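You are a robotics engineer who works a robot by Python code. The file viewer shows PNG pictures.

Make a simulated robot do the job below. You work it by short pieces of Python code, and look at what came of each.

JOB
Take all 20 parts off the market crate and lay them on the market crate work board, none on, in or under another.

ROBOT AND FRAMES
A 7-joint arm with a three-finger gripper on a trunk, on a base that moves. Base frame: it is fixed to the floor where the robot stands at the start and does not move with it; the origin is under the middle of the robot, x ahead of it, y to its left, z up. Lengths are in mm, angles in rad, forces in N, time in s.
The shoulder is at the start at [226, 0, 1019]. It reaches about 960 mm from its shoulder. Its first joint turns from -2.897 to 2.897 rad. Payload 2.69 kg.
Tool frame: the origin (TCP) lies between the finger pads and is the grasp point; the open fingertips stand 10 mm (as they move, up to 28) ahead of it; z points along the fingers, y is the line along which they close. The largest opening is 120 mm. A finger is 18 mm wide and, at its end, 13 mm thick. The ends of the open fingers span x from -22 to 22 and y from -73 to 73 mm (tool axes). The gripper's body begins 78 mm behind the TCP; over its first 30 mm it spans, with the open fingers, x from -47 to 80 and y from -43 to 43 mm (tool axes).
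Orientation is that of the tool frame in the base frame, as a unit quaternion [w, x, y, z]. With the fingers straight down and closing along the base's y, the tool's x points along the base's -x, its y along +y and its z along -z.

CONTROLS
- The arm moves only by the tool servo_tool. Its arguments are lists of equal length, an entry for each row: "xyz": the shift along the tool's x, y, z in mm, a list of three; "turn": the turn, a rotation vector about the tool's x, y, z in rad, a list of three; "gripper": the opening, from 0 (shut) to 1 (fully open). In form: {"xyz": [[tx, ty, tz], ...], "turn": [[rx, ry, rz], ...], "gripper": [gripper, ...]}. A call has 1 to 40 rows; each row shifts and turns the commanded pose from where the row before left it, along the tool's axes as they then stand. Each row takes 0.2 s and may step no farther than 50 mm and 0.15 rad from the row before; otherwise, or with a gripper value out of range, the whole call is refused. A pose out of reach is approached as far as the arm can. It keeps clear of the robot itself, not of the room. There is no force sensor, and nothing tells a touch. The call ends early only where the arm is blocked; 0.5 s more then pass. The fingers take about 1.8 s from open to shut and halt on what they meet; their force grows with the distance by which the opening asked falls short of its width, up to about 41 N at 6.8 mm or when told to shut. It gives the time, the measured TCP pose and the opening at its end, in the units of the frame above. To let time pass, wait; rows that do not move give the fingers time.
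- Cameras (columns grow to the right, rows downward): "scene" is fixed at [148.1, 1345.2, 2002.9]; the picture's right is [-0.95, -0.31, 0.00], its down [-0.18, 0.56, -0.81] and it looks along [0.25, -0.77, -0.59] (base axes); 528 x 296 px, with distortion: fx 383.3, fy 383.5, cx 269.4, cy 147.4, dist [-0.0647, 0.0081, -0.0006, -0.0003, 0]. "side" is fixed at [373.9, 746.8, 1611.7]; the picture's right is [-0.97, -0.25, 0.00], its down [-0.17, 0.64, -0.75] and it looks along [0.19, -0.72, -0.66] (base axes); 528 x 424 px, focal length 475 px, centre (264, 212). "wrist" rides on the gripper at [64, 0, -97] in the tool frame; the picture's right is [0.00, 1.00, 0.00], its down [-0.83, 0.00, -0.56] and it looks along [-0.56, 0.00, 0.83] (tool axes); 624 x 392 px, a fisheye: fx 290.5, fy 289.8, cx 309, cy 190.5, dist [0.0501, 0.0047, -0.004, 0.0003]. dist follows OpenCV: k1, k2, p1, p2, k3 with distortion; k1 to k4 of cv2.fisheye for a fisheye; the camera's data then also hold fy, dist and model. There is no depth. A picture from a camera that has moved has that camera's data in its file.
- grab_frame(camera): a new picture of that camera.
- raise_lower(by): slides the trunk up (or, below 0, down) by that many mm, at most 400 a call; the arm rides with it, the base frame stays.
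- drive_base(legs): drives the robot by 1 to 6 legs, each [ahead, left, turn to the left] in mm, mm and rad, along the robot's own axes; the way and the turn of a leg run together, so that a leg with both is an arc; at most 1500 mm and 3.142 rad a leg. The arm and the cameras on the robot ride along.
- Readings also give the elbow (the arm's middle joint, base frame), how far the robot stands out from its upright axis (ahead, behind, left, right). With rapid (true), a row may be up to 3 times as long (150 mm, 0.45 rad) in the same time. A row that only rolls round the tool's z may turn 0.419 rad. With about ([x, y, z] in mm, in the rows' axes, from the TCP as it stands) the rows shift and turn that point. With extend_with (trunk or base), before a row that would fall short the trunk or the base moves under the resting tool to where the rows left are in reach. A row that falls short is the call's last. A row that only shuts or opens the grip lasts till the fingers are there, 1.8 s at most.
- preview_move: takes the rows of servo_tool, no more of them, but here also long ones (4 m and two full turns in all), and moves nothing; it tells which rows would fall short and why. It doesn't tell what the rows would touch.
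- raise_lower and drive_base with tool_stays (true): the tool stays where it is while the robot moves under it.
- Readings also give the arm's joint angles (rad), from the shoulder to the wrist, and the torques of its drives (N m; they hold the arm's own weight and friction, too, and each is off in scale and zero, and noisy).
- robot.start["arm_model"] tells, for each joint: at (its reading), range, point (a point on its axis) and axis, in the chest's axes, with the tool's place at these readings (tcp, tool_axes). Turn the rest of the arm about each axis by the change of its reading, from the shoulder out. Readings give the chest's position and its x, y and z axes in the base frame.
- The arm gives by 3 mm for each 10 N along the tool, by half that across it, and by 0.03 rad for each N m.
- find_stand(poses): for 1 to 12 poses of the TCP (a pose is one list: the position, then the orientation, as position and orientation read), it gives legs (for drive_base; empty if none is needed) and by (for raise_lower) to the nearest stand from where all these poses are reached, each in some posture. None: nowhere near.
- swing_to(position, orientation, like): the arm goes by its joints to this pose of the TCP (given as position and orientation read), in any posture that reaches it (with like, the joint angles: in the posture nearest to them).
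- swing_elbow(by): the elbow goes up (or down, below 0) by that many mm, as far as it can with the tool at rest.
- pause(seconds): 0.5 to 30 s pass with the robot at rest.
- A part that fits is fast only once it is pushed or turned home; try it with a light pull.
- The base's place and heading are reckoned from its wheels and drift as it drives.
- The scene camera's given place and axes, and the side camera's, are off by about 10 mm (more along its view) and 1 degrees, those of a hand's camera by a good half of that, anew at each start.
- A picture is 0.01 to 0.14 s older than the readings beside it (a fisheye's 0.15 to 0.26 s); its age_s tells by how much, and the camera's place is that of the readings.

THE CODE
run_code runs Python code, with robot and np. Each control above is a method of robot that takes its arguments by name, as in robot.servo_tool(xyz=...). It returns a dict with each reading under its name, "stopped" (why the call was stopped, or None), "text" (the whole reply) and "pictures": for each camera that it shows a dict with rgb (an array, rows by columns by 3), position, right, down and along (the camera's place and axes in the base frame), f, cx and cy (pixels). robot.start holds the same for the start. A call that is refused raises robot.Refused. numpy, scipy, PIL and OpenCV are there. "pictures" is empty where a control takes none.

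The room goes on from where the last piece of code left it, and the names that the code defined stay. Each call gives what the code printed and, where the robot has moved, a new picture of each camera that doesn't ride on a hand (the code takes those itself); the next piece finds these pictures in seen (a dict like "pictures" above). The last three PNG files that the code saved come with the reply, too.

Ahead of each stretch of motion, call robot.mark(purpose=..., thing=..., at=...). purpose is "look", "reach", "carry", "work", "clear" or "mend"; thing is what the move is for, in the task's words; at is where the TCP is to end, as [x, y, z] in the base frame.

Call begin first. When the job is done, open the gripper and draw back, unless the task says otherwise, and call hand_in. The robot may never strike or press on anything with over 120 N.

Request:
begin()

```text
The code runs in /workdir/runs/start0.
t: 0.0
position: [315.8, -422.1, 1000.5]
orientation: [0.0, -0.001, 1.0, 0.0]
opening: 120.1
joint angles: [0.374, 1.829, 1.178, 1.88, 1.192, 1.848, 0.782]
joint torques: [0.54, 21.77, -12.53, -5.8, -0.14, -0.52, -0.03]
elbow: [534.0, -158.7, 1123.8]
trunk travel left (down, up): [-596.0, 17.0]
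robot x, y, heading: [1.6, -0.4, 0.001]
stands out: [605.0, 306.0, 306.0, 503.0]
chest position: [126.4, 0.1, 1018.8]
chest axes: [[1.0, 0.0, 0.0], [0.0, 1.0, 0.0], [0.0, 0.0, 1.0]]
at 0 s; pictures: scene, side
```

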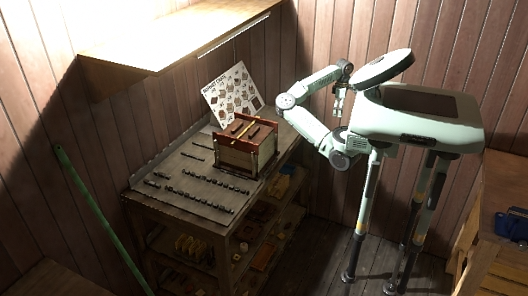

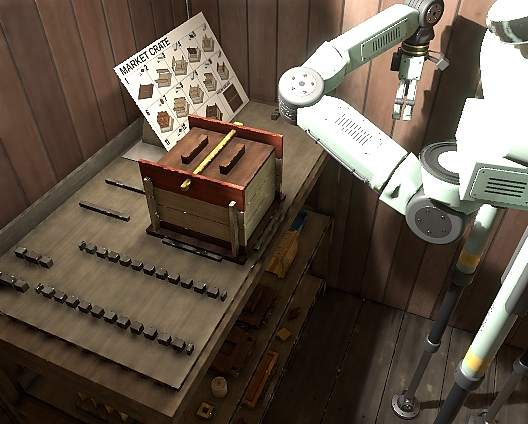

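```python
import cv2, os
from PIL import Image
print(robot.start.keys())
print(robot.start['text'])
print(robot.start['arm_model'])
P=robot.start['pictures']
for k,v in P.items():
    print(k,{a:b for a,b in v.items() if a!='rgb'})
def up(rgb,box,s,name):
    x0,y0,x1,y1=box
    im=Image.fromarray(rgb[y0:y1,x0:x1]).resize(((x1-x0)*s,(y1-y0)*s),Image.LANCZOS)
    im.save(name)
up(P['side']['rgb'],(0,0,340,424),3,'a.png')
up(P['side']['rgb'],(100,0,310,280),5,'b.png')
up(P['scene']['rgb'],(110,40,330,260),5,'c.png')
print(os.getcwd())
```

```text
dict_keys(['stopped', 'text', 't', 'position', 'orientation', 'opening', 'joint angles', 'joint torques', 'elbow', 'trunk travel left (down, up)', 'robot x, y, heading', 'stands out', 'chest position', 'chest axes', 'pictures', 'arm_model'])
t: 0.0
position: [315.8, -422.1, 1000.5]
orientation: [0.0, -0.001, 1.0, 0.0]
opening: 120.1
joint angles: [0.374, 1.829, 1.178, 1.88, 1.192, 1.848, 0.782]
joint torques: [0.54, 21.77, -12.53, -5.8, -0.14, -0.52, -0.03]
elbow: [534.0, -158.7, 1123.8]
trunk travel left (down, up): [-596.0, 17.0]
robot x, y, heading: [1.6, -0.4, 0.001]
stands out: [605.0, 306.0, 306.0, 503.0]
chest position: [126.4, 0.1, 1018.8]
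chest axes: [[1.0, 0.0, 0.0], [0.0, 1.0, 0.0], [0.0, 0.0, 1.0]]
{'at': [0.37385, 1.82841, 1.1788, 1.88024, 1.19258, 1.84813, 0.78278], 'range': [[-2.86234, 2.86234], [-1.15192, 2.16421], [-2.56563, 2.56563], [0.03491, 2.56563], [-2.86234, 2.86234], [-2.00713, 2.00713], [-3.00197, 3.00197]], 'point': [[100.0, 0.0, 100.0], [100.0, 0.0, 0.0], [197.2, -38.1, 27.5], [409.0, -156.2, 104.7], [356.1, -255.1, 148.9], [189.2, -421.1, 216.1], [189.1, -421.1, 146.1]], 'axis': [[0.0, 0.0, -1.0], [-0.3652, -0.9309, 0.0], [0.9002, -0.3531, 0.2548], [0.0796, -0.4417, -0.8936], [-0.6819, -0.6781, 0.2744], [0.7052, -0.7091, 0.0001], [-0.0004, -0.0005, -1.0]], 'slides': [False, False, False, False, False, False, False], 'tcp': [189.1, -421.2, -19.3], 'tool_axes': [[-1.0, 0.0001, 0.0004], [0.0001, 1.0, -0.0005], [-0.0004, -0.0005, -1.0]]}
scene {'position': array([ 148.1, 1345.2, 2002.9]), 'right': array([-0.9519, -0.3065,  0.    ]), 'down': array([-0.1812,  0.5628, -0.8065]), 'along': array([ 0.2472, -0.7677, -0.5913]), 'f': 383.3, 'cx': 269.4, 'cy': 147.4, 'fy': 383.5, 'dist': array([-0.0647,  0.0081, -0.0006, -0.0003,  0.    ]), 'model': 'radial', 'age_s': 0.056}
wrist {'position': array([ 251.4, -420.7, 1097.4]), 'right': array([-0.004 ,  1.    , -0.0018]), 'down': array([0.8309, 0.0043, 0.5564]), 'along': array([ 5.564e-01,  8.000e-04, -8.309e-01]), 'f': 290.5, 'cx': 309.0, 'cy': 190.5, 'fy': 289.8, 'dist': array([ 0.0501,  0.0047, -0.004 ,  0.0003]), 'model': 'fisheye', 'age_s': 0.201}
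side {'position': array([ 373.9,  746.8, 1611.7]), 'right': array([-0.9676, -0.2526,  0.    ]), 'down': array([-0.1678,  0.6426, -0.7476]), 'along': array([ 0.1889, -0.7234, -0.6641]), 'f': 475.0, 'cx': 264.0, 'cy': 212.0, 'age_s': 0.108}
/workdir/runs/start0
at 0 s; pictures: a.png, b.png, c.png
```

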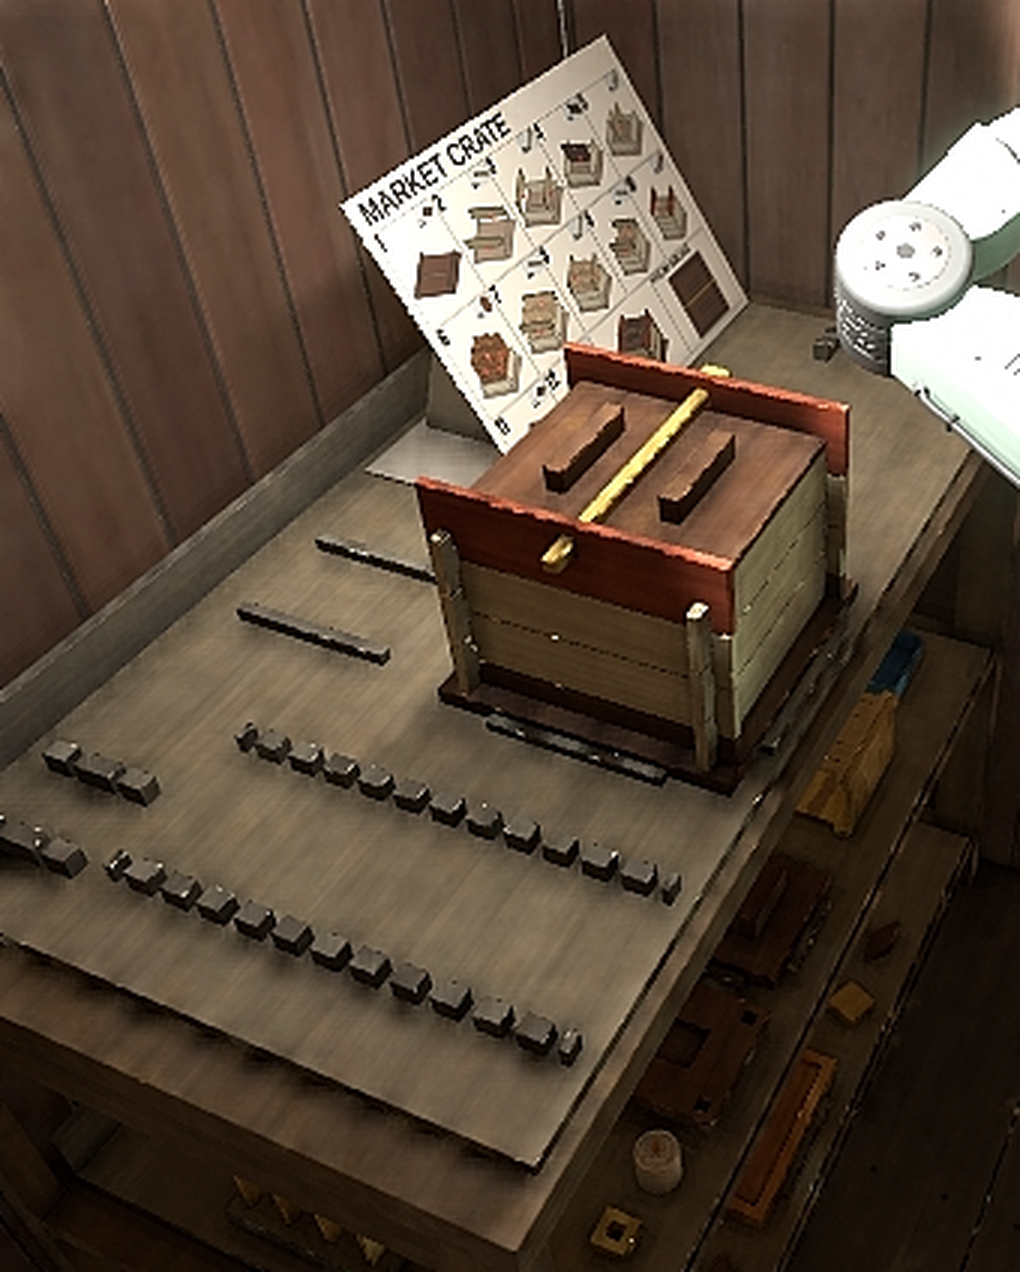

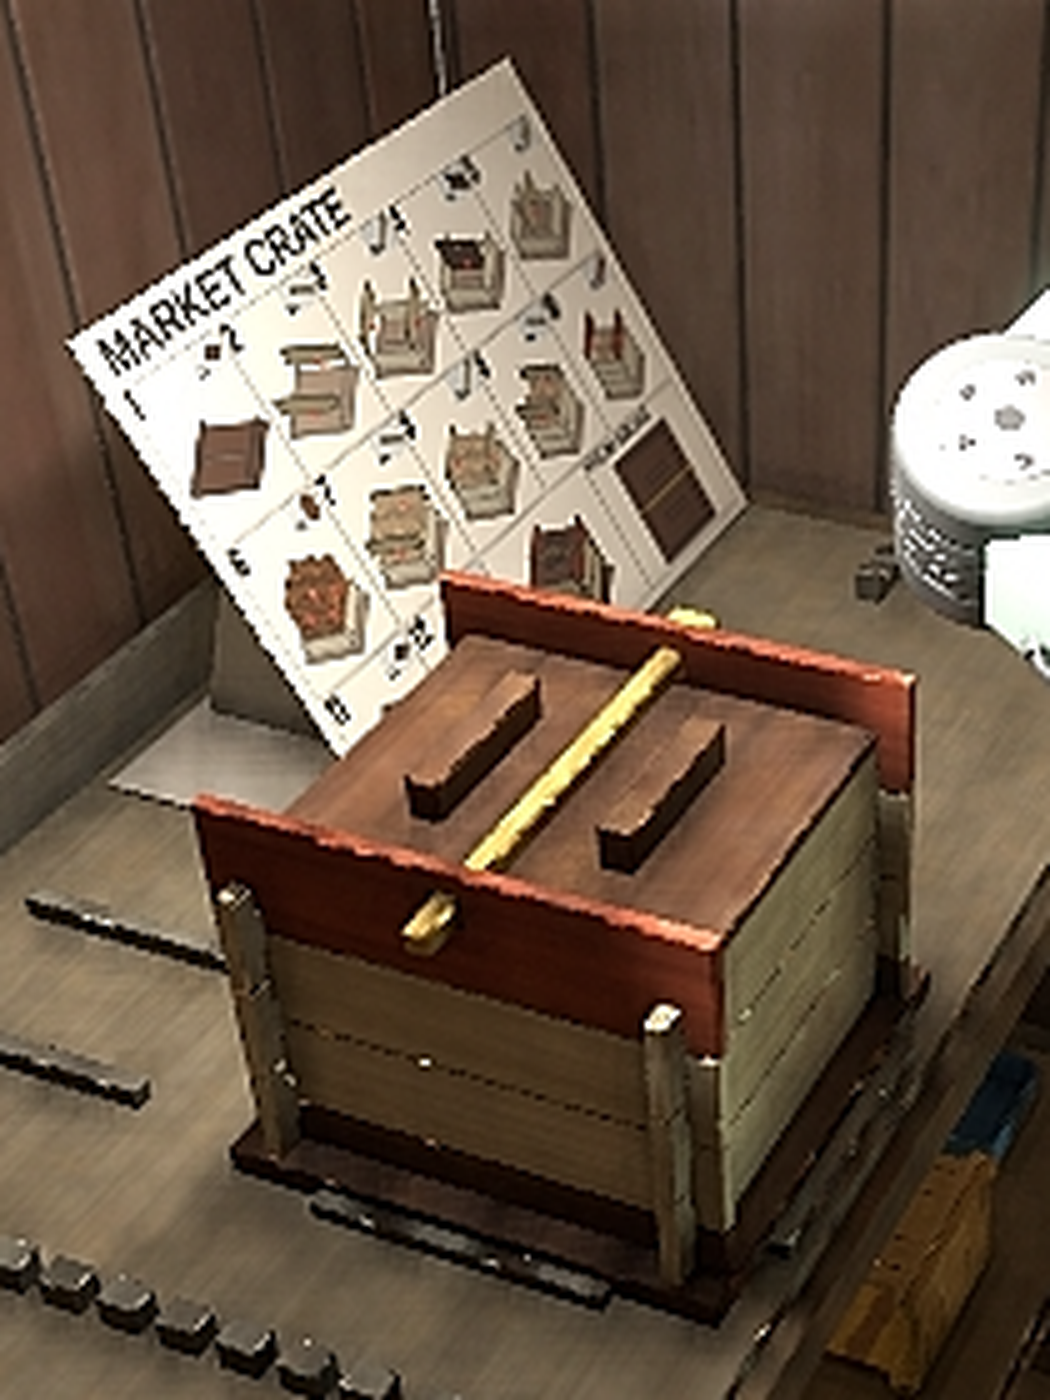

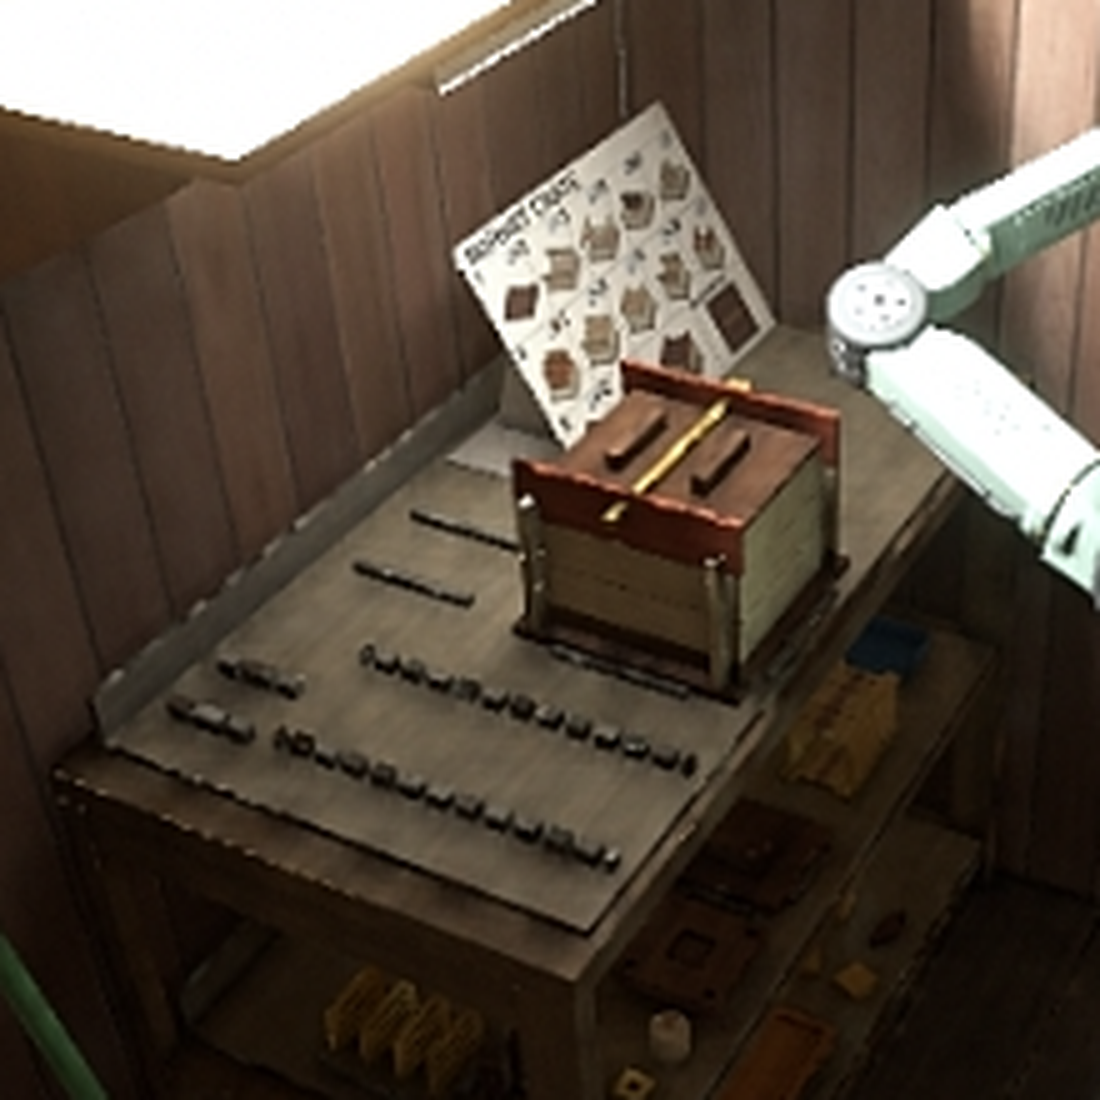

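```python
Image.fromarray(P['wrist']['rgb']).resize((1248,784),Image.LANCZOS).save('w.png')
from scipy.spatial.transform import Rotation as Rot
def ray(c,u,v):
    f=c['f']; fy=c.get('fy',f)
    K=np.array([[f,0,c['cx']],[0,fy,c['cy']],[0,0,1.]])
    pt=np.array([[[u,v]]],float)
    m=c.get('model')
    if m=='fisheye': x,y=cv2.fisheye.undistortPoints(pt,K,np.array(c['dist'],float))[0,0]
    elif m=='radial': x,y=cv2.undistortPoints(pt,K,np.array(c['dist'],float))[0,0]
    else: x,y=(u-c['cx'])/f,(v-c['cy'])/fy
    d=x*np.array(c['right'])+y*np.array(c['down'])+np.array(c['along'])
    return np.array(c['position'],float),d/np.linalg.norm(d)
def proj(c,X):
    X=np.atleast_2d(np.array(X,float))
    f=c['f']; fy=c.get('fy',f)
    D=X-np.array(c['position'])
    x=D@c['right']; y=D@c['down']; z=D@c['along']
    m=c.get('model')
    if m=='fisheye':
        r=np.hypot(x,y)+1e-9; th=np.arctan2(r,z); k=c['dist']
        td=th*(1+k[0]*th**2+k[1]*th**4+k[2]*th**6+k[3]*th**8)
        a,b=td*x/r,td*y/r
    else:
        a,b=x/z,y/z
        if m=='radial':
            k=c['dist']; r2=a*a+b*b; g=1+k[0]*r2+k[1]*r2*r2+k[4]*r2**3
            a,b=a*g+2*k[2]*a*b+k[3]*(r2+2*a*a), b*g+k[2]*(r2+2*b*b)+2*k[3]*a*b
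    return np.stack([f*a+c['cx'],fy*b+c['cy']],1)
def onz(c,u,v,z):
    o,d=ray(c,u,v); return o+d*(z-o[2])/d[2]
def tri(obs):
    A=np.zeros((3,3)); b=np.zeros(3)
    for c,u,v in obs:
        o,d=ray(c,u,v); M=np.eye(3)-np.outer(d,d); A+=M; b+=M@o
    X=np.linalg.solve(A,b)
    return X,[np.round(proj(c,X)[0]-[u,v],1) for c,u,v in obs]
np.set_printoptions(precision=1,suppress=True,linewidth=150)
S=P['side'];C=P['scene']
def sb(x,y): return (S,100+(x+.5)/5-.5,(y+.5)/5-.5)
def sa(x,y): return (S,(x+.5)/3-.5,(y+.5)/3-.5)
def cc(x,y): return (C,110+(x+.5)/5-.5,40+(y+.5)/5-.5)
for n,o in dict(redNL=[sb(195,797),cc(515,462)],redNR=[sb(720,945),cc(743,523)],redFL=[sb(443,572),cc(622,362)],redFR=[sb(915,677),cc(840,412)],baseNR=[sb(720,1320),cc(738,703)],board=[sa(535,1165),cc(587,928)],sheetTL=[sb(68,343),cc(452,248)],sheetTR=[sb(508,58),cc(660,102)],sheetBR=[sb(748,500),cc(775,322)]).items():
    print(n,*tri(o))
```

```text
redNL [ 944.3 -151.6  887.6] [array([0.7, 2.5]), array([-0.3, -1.3])]
redNR [ 592.6   92.9 1052.1] [array([-4.5,  2.8]), array([ 2. , -1.1])]
redFL [ 761.   -61.3 1095.6] [array([-5.1,  3.8]), array([ 2.4, -1.6])]
redFR [ 502.8  139.9 1211.2] [array([0. , 3.9]), array([ 0. , -1.5])]
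baseNR [604.3  80.7 832.3] [array([-4.5,  1.2]), array([ 2.1, -0.5])]
board [632.1 382.3 828.7] [array([-4. , -0.3]), array([1.7, 0.3])]
sheetTL [1025.2 -234.9 1087. ] [array([-2.8,  4. ]), array([ 1.5, -1.8])]
sheetTR [ 834.  -361.9 1209.5] [array([-5.1, -0.1]), array([2.4, 0.1])]
sheetBR [ 567.1  102.2 1250.9] [array([-0.6, -0.8]), array([0.2, 0.3])]
at 0 s; pictures: w.png
```

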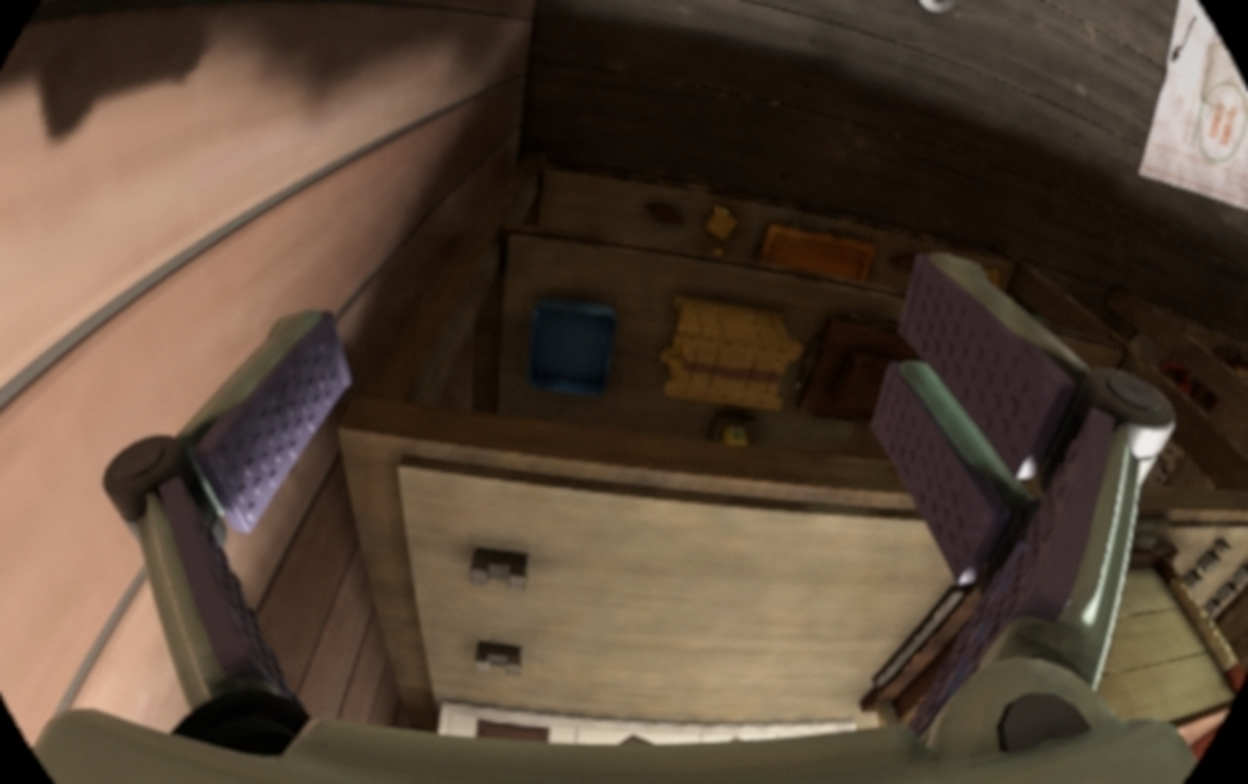

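```python
W0=P['wrist']
def w2(c,x,y): return (c,(x+.5)/2-.5,(y+.5)/2-.5)
print(*tri([w2(W0,865,703),sb(928,990)]))
print(*tri([w2(W0,498,655),sb(875,580)]))
print(*tri([w2(W0,865,703),cc(848,565)]))
for z in (700,750,800):
    print(z)
    for n,o in dict(baseNL=sb(232,1160),baseNR=sb(720,1320),baseFR=sb(928,990),boardc=sa(535,1165),boardc2=w2(W0,400,465),bench=w2(W0,340,430),r1=w2(W0,500,567),r2=w2(W0,498,655),base=w2(W0,865,703)).items():
        print('  ',n,onz(*o,z))
```

```text
[ 596.6 -209.9  879.7] [array([ 21.2, -46.3]), array([-11. , -26.4])]
[ 670.  -514.4  862.1] [array([ 0.6, -1.2]), array([-0.2, -0.7])]
[ 621.3 -203.5  866.8] [array([ 16.8, -44.4]), array([ -5.1, -13.2])]
700
   baseNL [928.  -85.1 700. ]
   baseNR [633.5 -39.4 700. ]
   baseFR [ 588.2 -325.1  700. ]
   boardc [666.4 321.  700. ]
   boardc2 [ 615.4 -629.9  700. ]
   bench [ 573.9 -682.   700. ]
   r1 [ 765.7 -550.4  700. ]
   r2 [ 965.2 -581.7  700. ]
   base [1167.6   -3.2  700. ]
750
   baseNL [897.6 -39.5 750. ]
   baseNR [619.3   3.7 750. ]
   baseFR [ 576.5 -266.3  750. ]
   boardc [650.3 344.3 750. ]
   boardc2 [ 569.6 -603.6  750. ]
   bench [ 533.3 -649.1  750. ]
   r1 [ 701.  -534.1  750. ]
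   r2 [ 875.4 -561.5  750. ]
   base [1052.3  -55.7  750. ]
800
   baseNL [867.2   6.1 800. ]
   baseNR [605.   46.8 800. ]
   baseFR [ 564.7 -207.5  800. ]
   boardc [634.3 367.7 800. ]
   boardc2 [ 523.8 -577.3  800. ]
   bench [ 492.7 -616.2  800. ]
   r1 [ 636.3 -517.7  800. ]
   r2 [ 785.6 -541.2  800. ]
   base [ 937.1 -108.2  800. ]
at 0 s; pictures: none, as the robot has not moved
```

```python
frames=[robot.grab_frame(camera='side')['pictures']['side']['rgb'].astype(float) for i in range(4)]
Sm=np.mean(frames,0).astype(np.uint8)
q=np.array([sb(68,343)[1:],sb(508,58)[1:],sb(748,500)[1:],sb(385,835)[1:]],np.float32)
H=cv2.getPerspectiveTransform(q,np.array([[0,0],[1200,0],[1200,1000],[0,1000]],np.float32))
Image.fromarray(cv2.warpPerspective(Sm,H,(1200,1000),flags=cv2.INTER_CUBIC)).save('sheet.png')
z=845
for n,o in dict(baseNL=sb(232,1160),baseNR=sb(720,1320),baseFR=sb(928,990),boardc=sa(535,1165),boardc2=w2(W0,400,465),bench=w2(W0,340,430),r1=w2(W0,500,567),r2=w2(W0,498,655),base=w2(W0,865,703),benchback=cc(55,775),boardback=cc(100,745),c1a=sa(245,745),c1b=sa(672,900),c2a=sa(118,875),c2b=sa(570,1060),c3a=sa(50,770),c3b=sa(150,803),ra=sa(240,615),rb=sa(388,660),rc=sa(318,548),sheetBR=sb(748,500),foot=sb(108,785)).items():
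    print('  ',n,onz(*o,z))
o,d=ray(C,78,55)
for x in (1050,1100,1150,1200): print(o+d*(x-o[0])/d[0])
for z in (1400,1500,1600): print(onz(C,158,72,z),onz(C,280,0,z))
```

```text
baseNL [839.9  47.2 845. ]
   baseNR [592.2  85.6 845. ]
   baseFR [ 554.2 -154.6  845. ]
   boardc [619.9 388.7 845. ]
   boardc2 [ 482.6 -553.6  845. ]
   bench [ 456.2 -586.6  845. ]
   r1 [ 578.  -503.1  845. ]
   r2 [ 704.8 -523.   845. ]
   base [ 833.3 -155.5  845. ]
   benchback [1149.3  378.7  845. ]
   boardback [1133.9  332.3  845. ]
   c1a [957.1 132.4 845. ]
   c1b [603.4 189.2 845. ]
   c2a [975.6 264.4 845. ]
   c2b [625.3 320.1 845. ]
   c3a [1082.   191.3  845. ]
   c3b [992.4 201.2 845. ]
   ra [1040.1    0.4  845. ]
   rb [896.8  19.7 845. ]
   rc [1022.   -96.8  845. ]
   sheetBR [ 781.1 -618.5  845. ]
   foot [1037.5 -213.3  845. ]
[1050.   474.  1545.9]
[1100.   425.7 1520.6]
[1150.   377.4 1495.2]
[1200.   329.1 1469.9]
[ 932.9  242.5 1400. ] [ 777.7 -807.5 1400. ]
[ 802.7  425.4 1500. ] [ 673.3 -450.5 1500. ]
[ 672.6  608.3 1600. ] [ 568.8  -93.4 1600. ]
at 0 s; pictures: sheet.png
```

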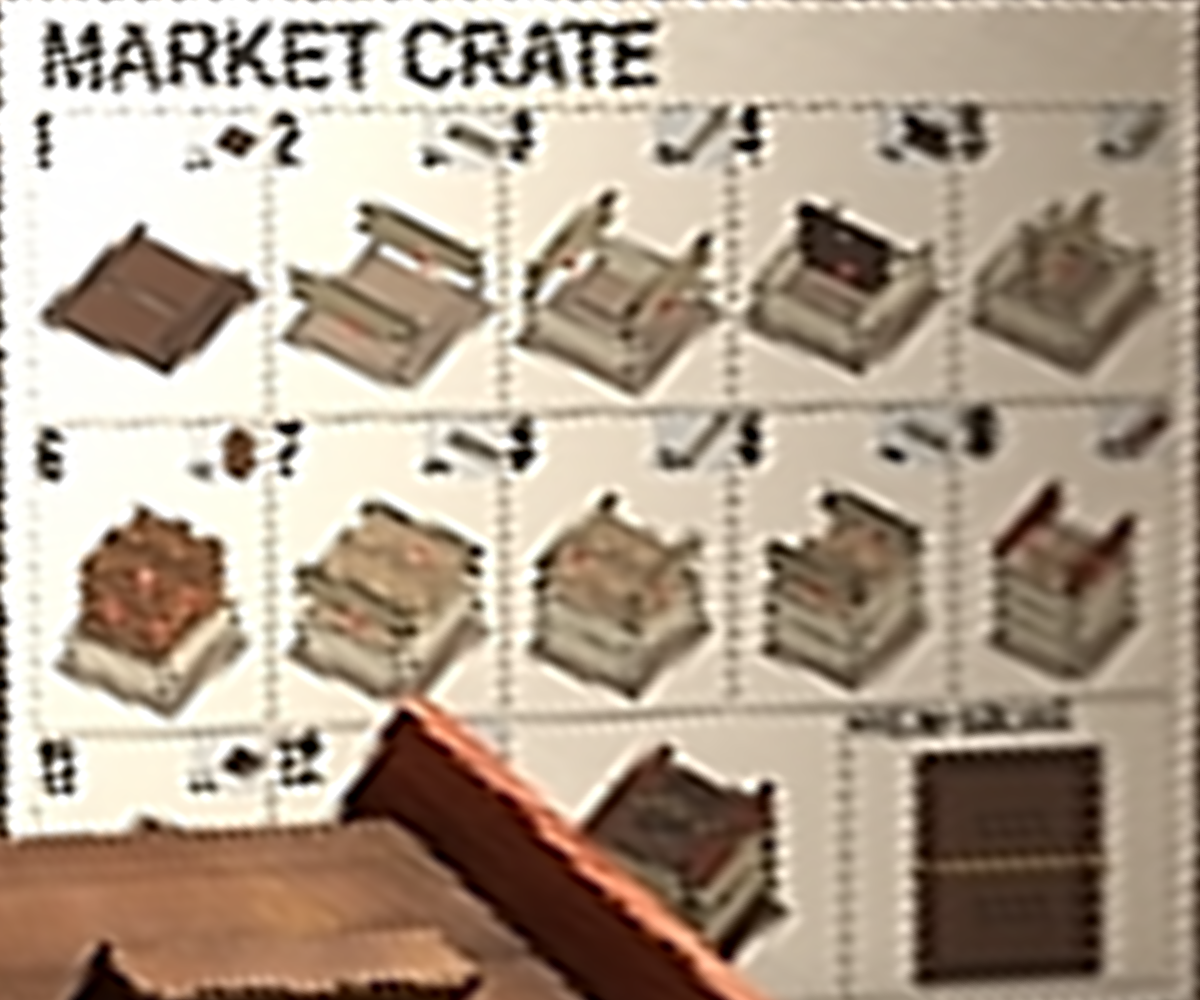

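```python
AM=robot.start['arm_model']
def fk(q,chest=None,full=False):
    R=np.eye(3); t=np.zeros(3); pts=[]; axs=[]
    for i in range(7):
        p=np.array(AM['point'][i]); a=np.array(AM['axis'][i]); a=a/np.linalg.norm(a)
        pts.append(R@p+t); axs.append(R@a)
        Ri=Rot.from_rotvec(a*(q[i]-AM['at'][i])).as_matrix()
        t=t+R@(p-Ri@p); R=R@Ri
    c=np.array(chest if chest is not None else last['chest position'])
    T=R@np.array(AM['tcp'])+t+c; Rt=R@np.array(AM['tool_axes']).T
    return (T,Rt,np.array(pts)+c,np.array(axs)) if full else (T,Rt)
def q2R(q): return Rot.from_quat([q[1],q[2],q[3],q[0]]).as_matrix()
def R2q(R):
    x,y,z,w=Rot.from_matrix(R).as_quat(); return [w,x,y,z]
def Rdown(yaw,pitch=0,roll=0):
    # yaw 0: tool x = -base x, y = +y ; yaw in degrees about base z
    return Rot.from_euler('z',yaw,degrees=True).as_matrix()@np.diag([-1.,1,-1])@Rot.from_euler('yx',[pitch,roll],degrees=True).as_matrix()
last=robot.start
def rows_from(poses,p,R):
    xyz=[];turn=[];g=[]
    for (p1,R1,g1) in poses:
        xyz.append((R.T@(np.array(p1)-p)).tolist()); turn.append(Rot.from_matrix(R.T@R1).as_rotvec().tolist()); g.append(float(np.clip(g1/120,0,1)))
        p=np.array(p1,float);R=R1
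    return dict(xyz=xyz,turn=turn,gripper=g)
p0=np.array(last['position']);R0=q2R(last['orientation'])
r=robot.preview_move(**rows_from([([400,-400,1120],Rdown(0),120),([600,-300,1150],Rdown(-8.5),120)],p0,R0))
print(r)
# crate height
for z in (1000,1020,1040,1060):
    print(z,[onz(*sb(*u),z) for u in [(195,797),(720,945),(443,572),(915,677)]])
```

```text
{'stopped': None, 'text': 'every row is in reach', 'every row is in reach': '', 'pictures': {}}
1000 [array([ 861.7,  -20.5, 1000. ]), array([ 606.7,   21.1, 1000. ]), array([ 827.3, -231.8, 1000. ]), array([ 574.7, -196.8, 1000. ])]
1020 [array([ 845.8,    4.6, 1020. ]), array([ 599.1,   44.8, 1020. ]), array([ 812.5, -199.8, 1020. ]), array([ 568.1, -165.9, 1020. ])]
1040 [array([ 829.8,   29.7, 1040. ]), array([ 591.5,   68.5, 1040. ]), array([ 797.7, -167.8, 1040. ]), array([ 561.6, -135.1, 1040. ])]
1060 [array([ 813.9,   54.7, 1060. ]), array([ 583.9,   92.3, 1060. ]), array([ 782.8, -135.8, 1060. ]), array([ 555. , -104.2, 1060. ])]
at 0 s; pictures: scene, side
```

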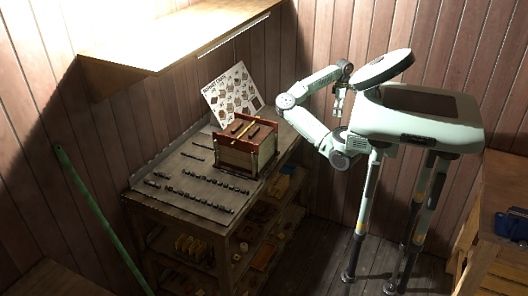

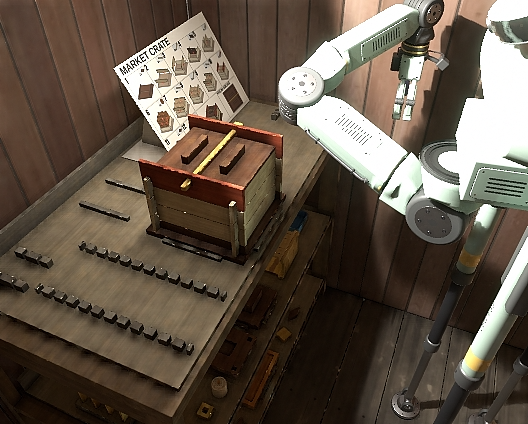

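```python
import pickle
D_=np.diag([-1.,1,-1])
def Rof(yaw,a=0,b=0): return Rot.from_euler('ZYX',[yaw,a,b],degrees=True).as_matrix()@D_
def state(r=None):
    r=r or last
    e=Rot.from_matrix(q2R(r['orientation'])@D_).as_euler('ZYX',degrees=True)
    y=e[0]+360*np.round((YAW[0]-e[0])/360)
    return np.array([*r['position'],y,e[1],e[2],G[0]])
YAW=[0.];G=[120.]
def wp(p,yaw=None,g=None,v=220,a=0,b=0,w=38): return dict(p=np.array(p,float),yaw=yaw,g=g,v=v,a=a,b=b,w=w)
def plan(wps,win=0.3):
    s=state(); T=[0.]; Q=[s]
    for w in wps:
        q=np.array([*w['p'],Q[-1][3] if w['yaw'] is None else w['yaw'],w['a'],w['b'],Q[-1][6] if w['g'] is None else w['g']])
        d=q-Q[-1]
        dt=max(np.linalg.norm(d[:3])/w['v'],np.linalg.norm(d[3:6])/w['w'],abs(d[6])/65,0.02)
        T.append(T[-1]+dt);Q.append(q)
    Q=np.array(Q);T=np.array(T)
    n=int(np.ceil((T[-1]+win)/0.2)); ts=np.arange(1,n+1)*(T[-1]+win)/n
    out=[]
    for t in ts:
        tt=np.linspace(t-win,t,15)
        out.append([np.interp(tt,T,Q[:,k]).mean() for k in range(7)])
    out=np.array(out); out[-1]=Q[-1]
    return s,out
def show(r):
    s=state(r)
    print('t %.1f'%r['t'],'pos',s[:3],'ypr',np.round(s[3:6],2).tolist(),'open',r['opening'],'elbow',r['elbow'],'q',np.round(r['joint angles'],2).tolist(),'tq',r['joint torques'],'chestz',r['chest position'][2],'STOP:' +str(r['stopped']) if r['stopped'] else '')
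def go(wps,win=0.3,preview=False,**kw):
    global last
    s,out=plan(wps,win)
    rows=rows_from([(o[:3],Rof(*o[3:6]),o[6]) for o in out],s[:3],Rof(*s[3:6]))
    n=len(out)
    if preview:
        print(n,'rows',robot.preview_move(**{k:v[:40] for k,v in rows.items()})['text']); return
    for i in range(0,n,40):
        r=robot.servo_tool(**{k:v[i:i+40] for k,v in rows.items()},**kw); last=r
        j=min(i+40,n)-1
        YAW[0]=out[j][3];G[0]=out[j][6]
        if r['stopped']: 
            show(r); print(r['text']); raise RuntimeError('stopped')
    show(r); print('   err',np.array(r['position'])-out[-1][:3])
    return r
def grip(g):
    global last
    last=robot.servo_tool(xyz=[[0,0,0]],turn=[[0,0,0]],gripper=[g/120]); G[0]=g; show(last); return last
IM={}
def snap(name,s=2,n=1,save=True):
    r=robot.grab_frame(camera='wrist'); c=dict(r['pictures']['wrist'])
    fr=[c['rgb'].astype(float)]
    for i in range(n-1): fr.append(robot.grab_frame(camera='wrist')['pictures']['wrist']['rgb'].astype(float))
    if n>1: c['rgb']=np.mean(fr[1:],0).round().astype(np.uint8)
    c['tcp']=np.array(last['position']);c['R']=q2R(last['orientation']);c['open']=last['opening']
    IM[name]=c
    if save: Image.fromarray(c['rgb']).resize((624*s,392*s),Image.LANCZOS).save(name+'.png')
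    return c
robot.mark(purpose='reach',thing='locking rod of the market crate',at=[560,-350,1140])
go([wp([560,-350,1140],-8.5,100)])
c=snap('v1',n=3)
print({k:v for k,v in c.items() if k!='rgb'})
```

```text
t 2.3 pos [ 559.9 -349.7 1139.6] ypr [-8.38, -0.02, -0.23] open 99.8 elbow [533.8, -31.4, 1205.9] q [-0.01, 2.08, 1.17, 1.38, 1.09, 2.01, 1.7] tq [0.58, 24.46, -11.18, -6.18, -0.02, -0.56, -0.02] chestz 1018.4 
   err [-0.1  0.3 -0.4]
{'position': array([ 495.8, -338.9, 1236.1]), 'right': array([ 0.1,  1. , -0. ]), 'down': array([ 0.8, -0.1,  0.6]), 'along': array([ 0.6, -0.1, -0.8]), 'f': 290.5, 'cx': 309.0, 'cy': 190.5, 'fy': 289.8, 'dist': array([ 0.1,  0. , -0. ,  0. ]), 'model': 'fisheye', 'age_s': 0.206, 'tcp': array([ 559.9, -349.7, 1139.6]), 'R': array([[-1. ,  0.1, -0. ],
       [ 0.1,  1. , -0. ],
       [-0. , -0. , -1. ]]), 'open': 99.8}
at 2 s; pictures: scene, side, v1.png
```

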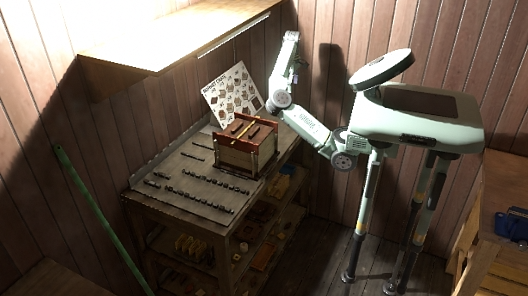

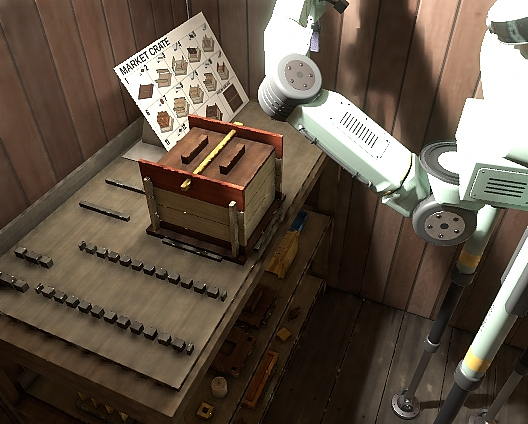

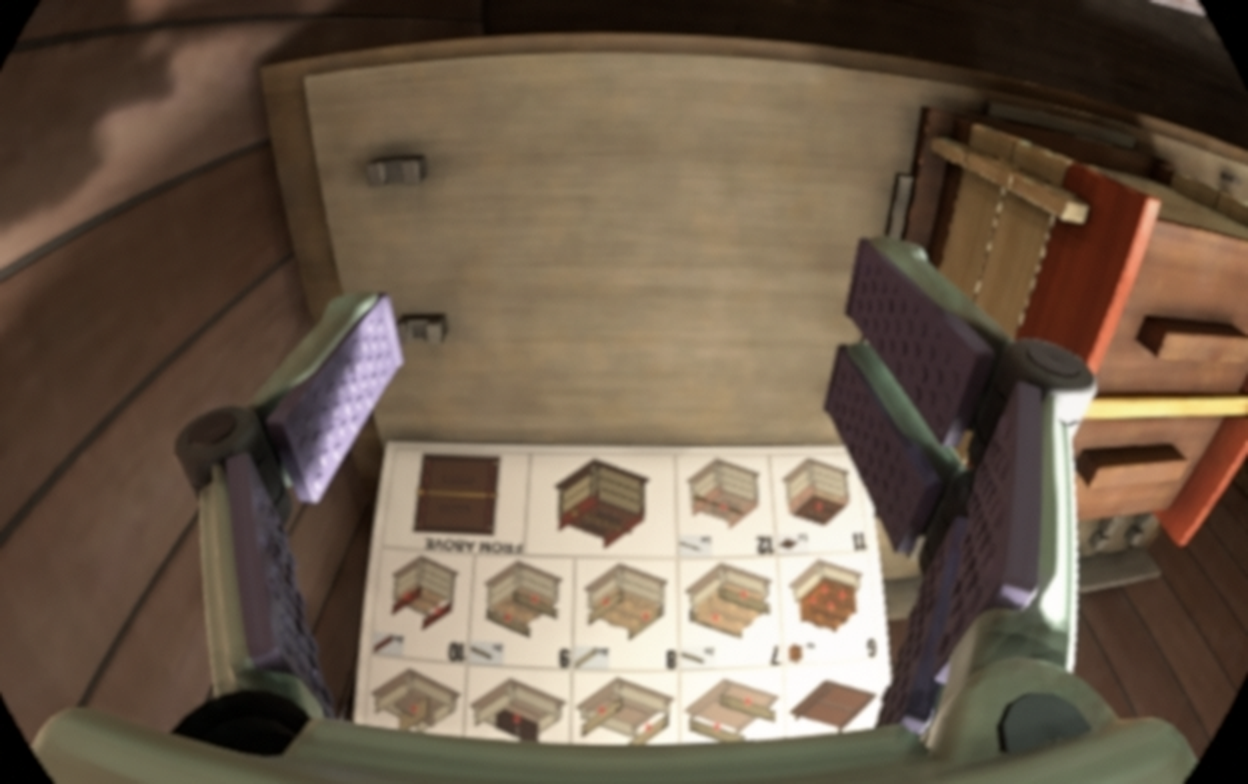

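```python
V1=IM['v1']
Image.fromarray(V1['rgb'][215:375,170:450][::-1,::-1]).resize((1400,800),Image.BICUBIC).save('a.png')
print(*tri([w2(W0,400,465),w2(V1,305,77)]))
print(*tri([w2(W0,340,430),w2(V1,262,69)]))
print(*tri([w2(W0,499,570),w2(V1,397,172)]))
print(*tri([w2(W0,440,703),w2(V1,387,442)]))
print(*tri([w2(V1,1158,201),sb(915,677)]))
print(*tri([w2(V1,922,108),sb(928,975)]))
def plane_view(c,org,ex,ey,size,res,name=None,grid=None):
    # orthographic re-projection of a picture on a plane; size=(u0,u1,v0,v1)
    u=np.arange(size[0],size[1],res); v=np.arange(size[2],size[3],res)
    U,V=np.meshgrid(u,v)
    X=np.array(org)+U.reshape(-1,1)*np.array(ex)+V.reshape(-1,1)*np.array(ey)
    uv=proj(c,X).reshape(len(v),len(u),2).astype(np.float32)
    im=cv2.remap(c['rgb'],uv[...,0],uv[...,1],cv2.INTER_CUBIC)
    if grid:
        ov=im.copy()
        for a in np.arange(np.ceil(size[0]/grid)*grid,size[1],grid):
            x=int(round((a-size[0])/res)); cv2.line(ov,(x,0),(x,len(v)),(0,255,255),1)
        for a in np.arange(np.ceil(size[2]/grid)*grid,size[3],grid):
            y=int(round((a-size[2])/res)); cv2.line(ov,(0,y),(len(u),y),(0,255,255),1)
        im=cv2.addWeighted(ov,0.25,im,0.75,0)
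        for a in np.arange(np.ceil(size[0]/grid)*grid,size[1],grid):
            x=int(round((a-size[0])/res)); cv2.putText(im,'%d'%a,(x+2,12),0,0.4,(0,255,255),1)
        for a in np.arange(np.ceil(size[2]/grid)*grid,size[3],grid):
            y=int(round((a-size[2])/res)); cv2.putText(im,'%d'%a,(2,y-2),0,0.4,(0,255,255),1)
    if name: Image.fromarray(im).save(name)
    return im
```

```text
[ 477.  -550.1  851. ] [array([ 0.2, -0.1]), array([-0.2,  0. ])]
[ 460.4 -589.3  839.4] [array([ 0.7, -0.2]), array([-0.5,  0.1])]
[ 555.7 -497.1  864.4] [array([ 0.5, -0.2]), array([-0.5,  0.2])]
[ 779.9 -588.   860.8] [array([ 0.6, -0.3]), array([-0.6,  0.3])]
[ 560.  -122.  1048.9] [array([-0.1, -1.5]), array([-0.6, -0.3])]
[ 554.4 -146.3  861.9] [array([-0.1, -1.2]), array([-0.7, -0.2])]
at 2 s; pictures: a.png
```

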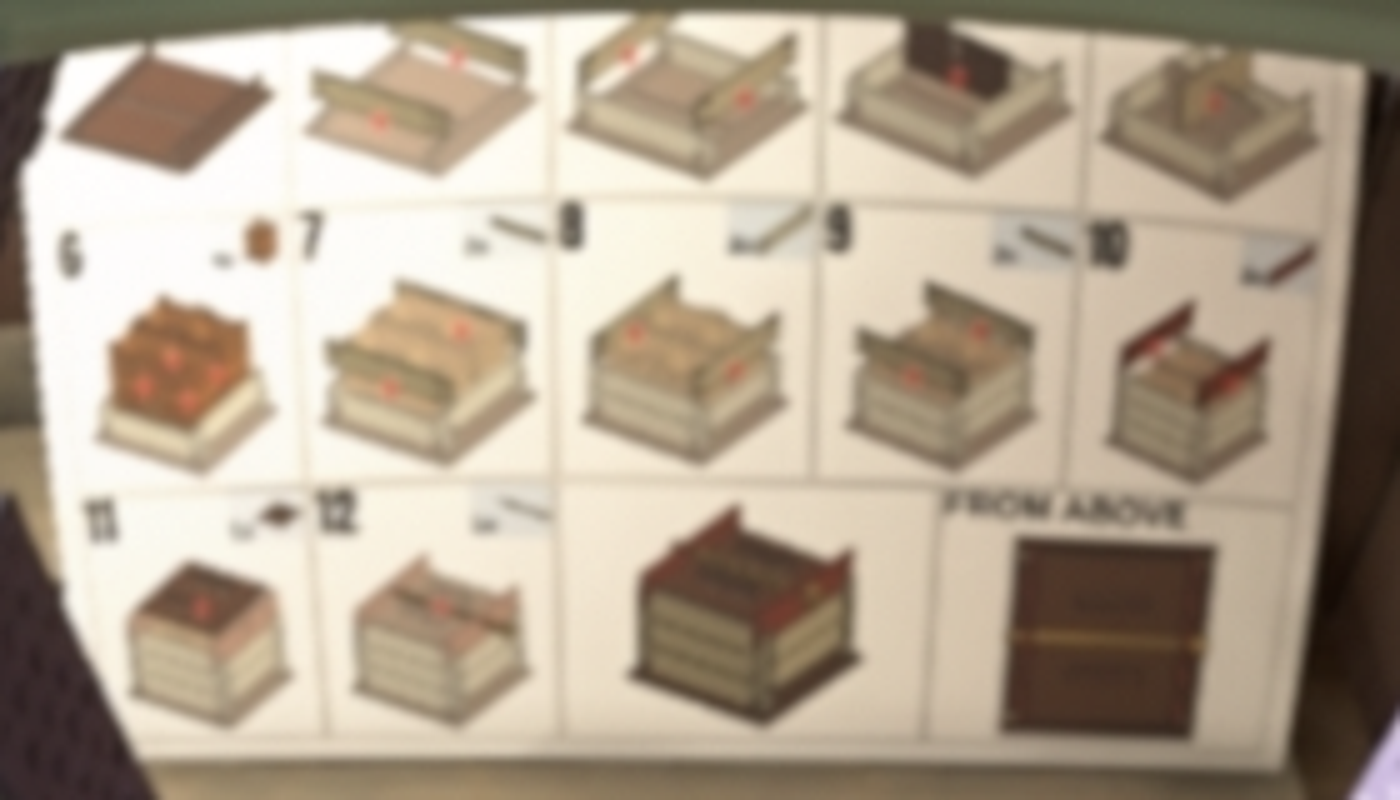

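```python
A0=-8.6
def Wf(u,v,z):
    a=np.radians(A0); return np.array([u*np.cos(a)-v*np.sin(a),u*np.sin(a)+v*np.cos(a),z])
def Wi(p):
    a=np.radians(A0); p=np.array(p); return np.array([p[0]*np.cos(a)+p[1]*np.sin(a),-p[0]*np.sin(a)+p[1]*np.cos(a),p[2]])
tgt=Wf(693,-150,1110)
go([wp(tgt,A0+90,70)],preview=True)
robot.mark(purpose='reach',thing='locking rod of the market crate',at=tgt.tolist())
go([wp(tgt,A0+90,70)])
c=snap('v2',n=3)
```

```text
14 rows every row is in reach
t 5.6 pos [ 662.2 -250.6 1109.3] ypr [81.4, 0.0, 0.0] open 69.9 elbow [528.3, 55.6, 1209.9] q [-0.29, 2.1, 1.28, 1.38, 1.08, 1.91, 0.47] tq [0.24, 23.71, -11.05, -6.6, -0.05, -0.56, -0.09] chestz 1017.9 
   err [-0.6  1.3 -0.7]
at 6 s; pictures: scene, side, v2.png
```

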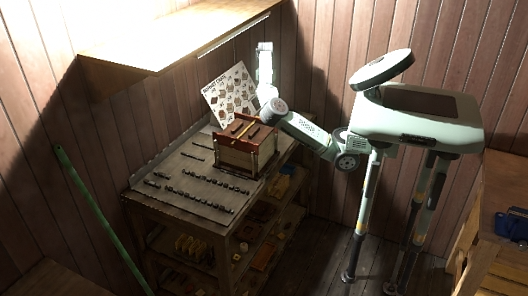

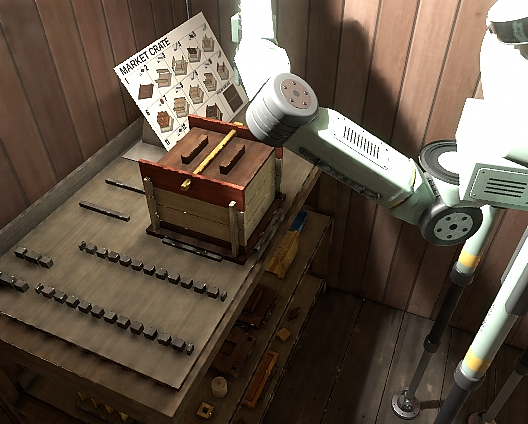

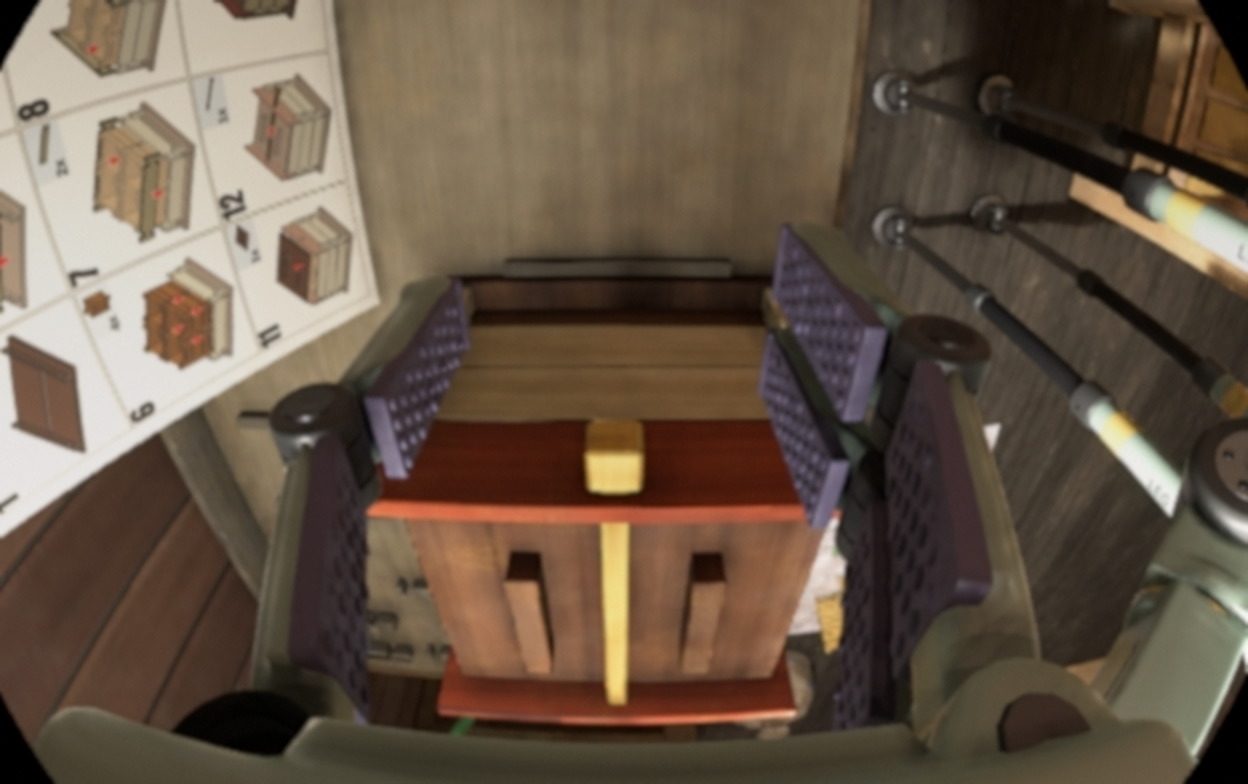

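```python
def zoom(c,box,s,name,step=10,lines=None,pts=None,gamma=1.0):
    x0,y0,x1,y1=box
    rgb=c['rgb'] if isinstance(c,dict) else c
    im=cv2.resize(rgb[y0:y1,x0:x1],None,fx=s,fy=s,interpolation=cv2.INTER_CUBIC)
    if gamma!=1: im=(255*(im/255.)**gamma).astype(np.uint8)
    im=np.ascontiguousarray(im)
    def px(u): return ((np.array(u)-[x0,y0]+.5)*s-.5)
    for x in range(int(np.ceil(x0/step)*step),x1,step):
        X=int(round(px([x,0])[0])); cv2.line(im,(X,0),(X,6),(0,255,255),1)
        if (x//step)%2==0: cv2.putText(im,str(x),(X-12,18),0,0.4,(0,255,255),1)
    for y in range(int(np.ceil(y0/step)*step),y1,step):
        Y=int(round(px([0,y])[1])); cv2.line(im,(0,Y),(6,Y),(0,255,255),1)
        if (y//step)%2==0: cv2.putText(im,str(y),(8,Y+4),0,0.4,(0,255,255),1)
    for L in (lines or []):
        a,b=np.array(L[0]),np.array(L[1]); col=L[2] if len(L)>2 else (0,255,0)
        uv=px(proj(c,a+np.linspace(0,1,16)[:,None]*(b-a)))
        if np.abs(uv).max()<1e5: cv2.polylines(im,[(uv*16).astype(np.int32)],False,col,1,cv2.LINE_AA,4)
    for p in (pts if pts is not None else []):
        u=px(proj(c,p)[0]); cv2.drawMarker(im,(int(round(u[0])),int(round(u[1]))),(0,255,0),cv2.MARKER_CROSS,9,1)
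    Image.fromarray(im).save(name)
    return lambda x,y:(c,x0+(x+.5)/s-.5,y0+(y+.5)/s-.5)
V2=IM['v2']
z2=zoom(V2,(170,120,430,380),5,'a.png',gamma=0.8)
z1=zoom(V1,(430,40,624,290),5,'b.png',gamma=0.8)
S['rgb']=Sm
zs=zoom(S,(130,105,295,275),7,'c.png',gamma=0.7)
```

```text
at 6 s; pictures: a.png, b.png, c.png
```

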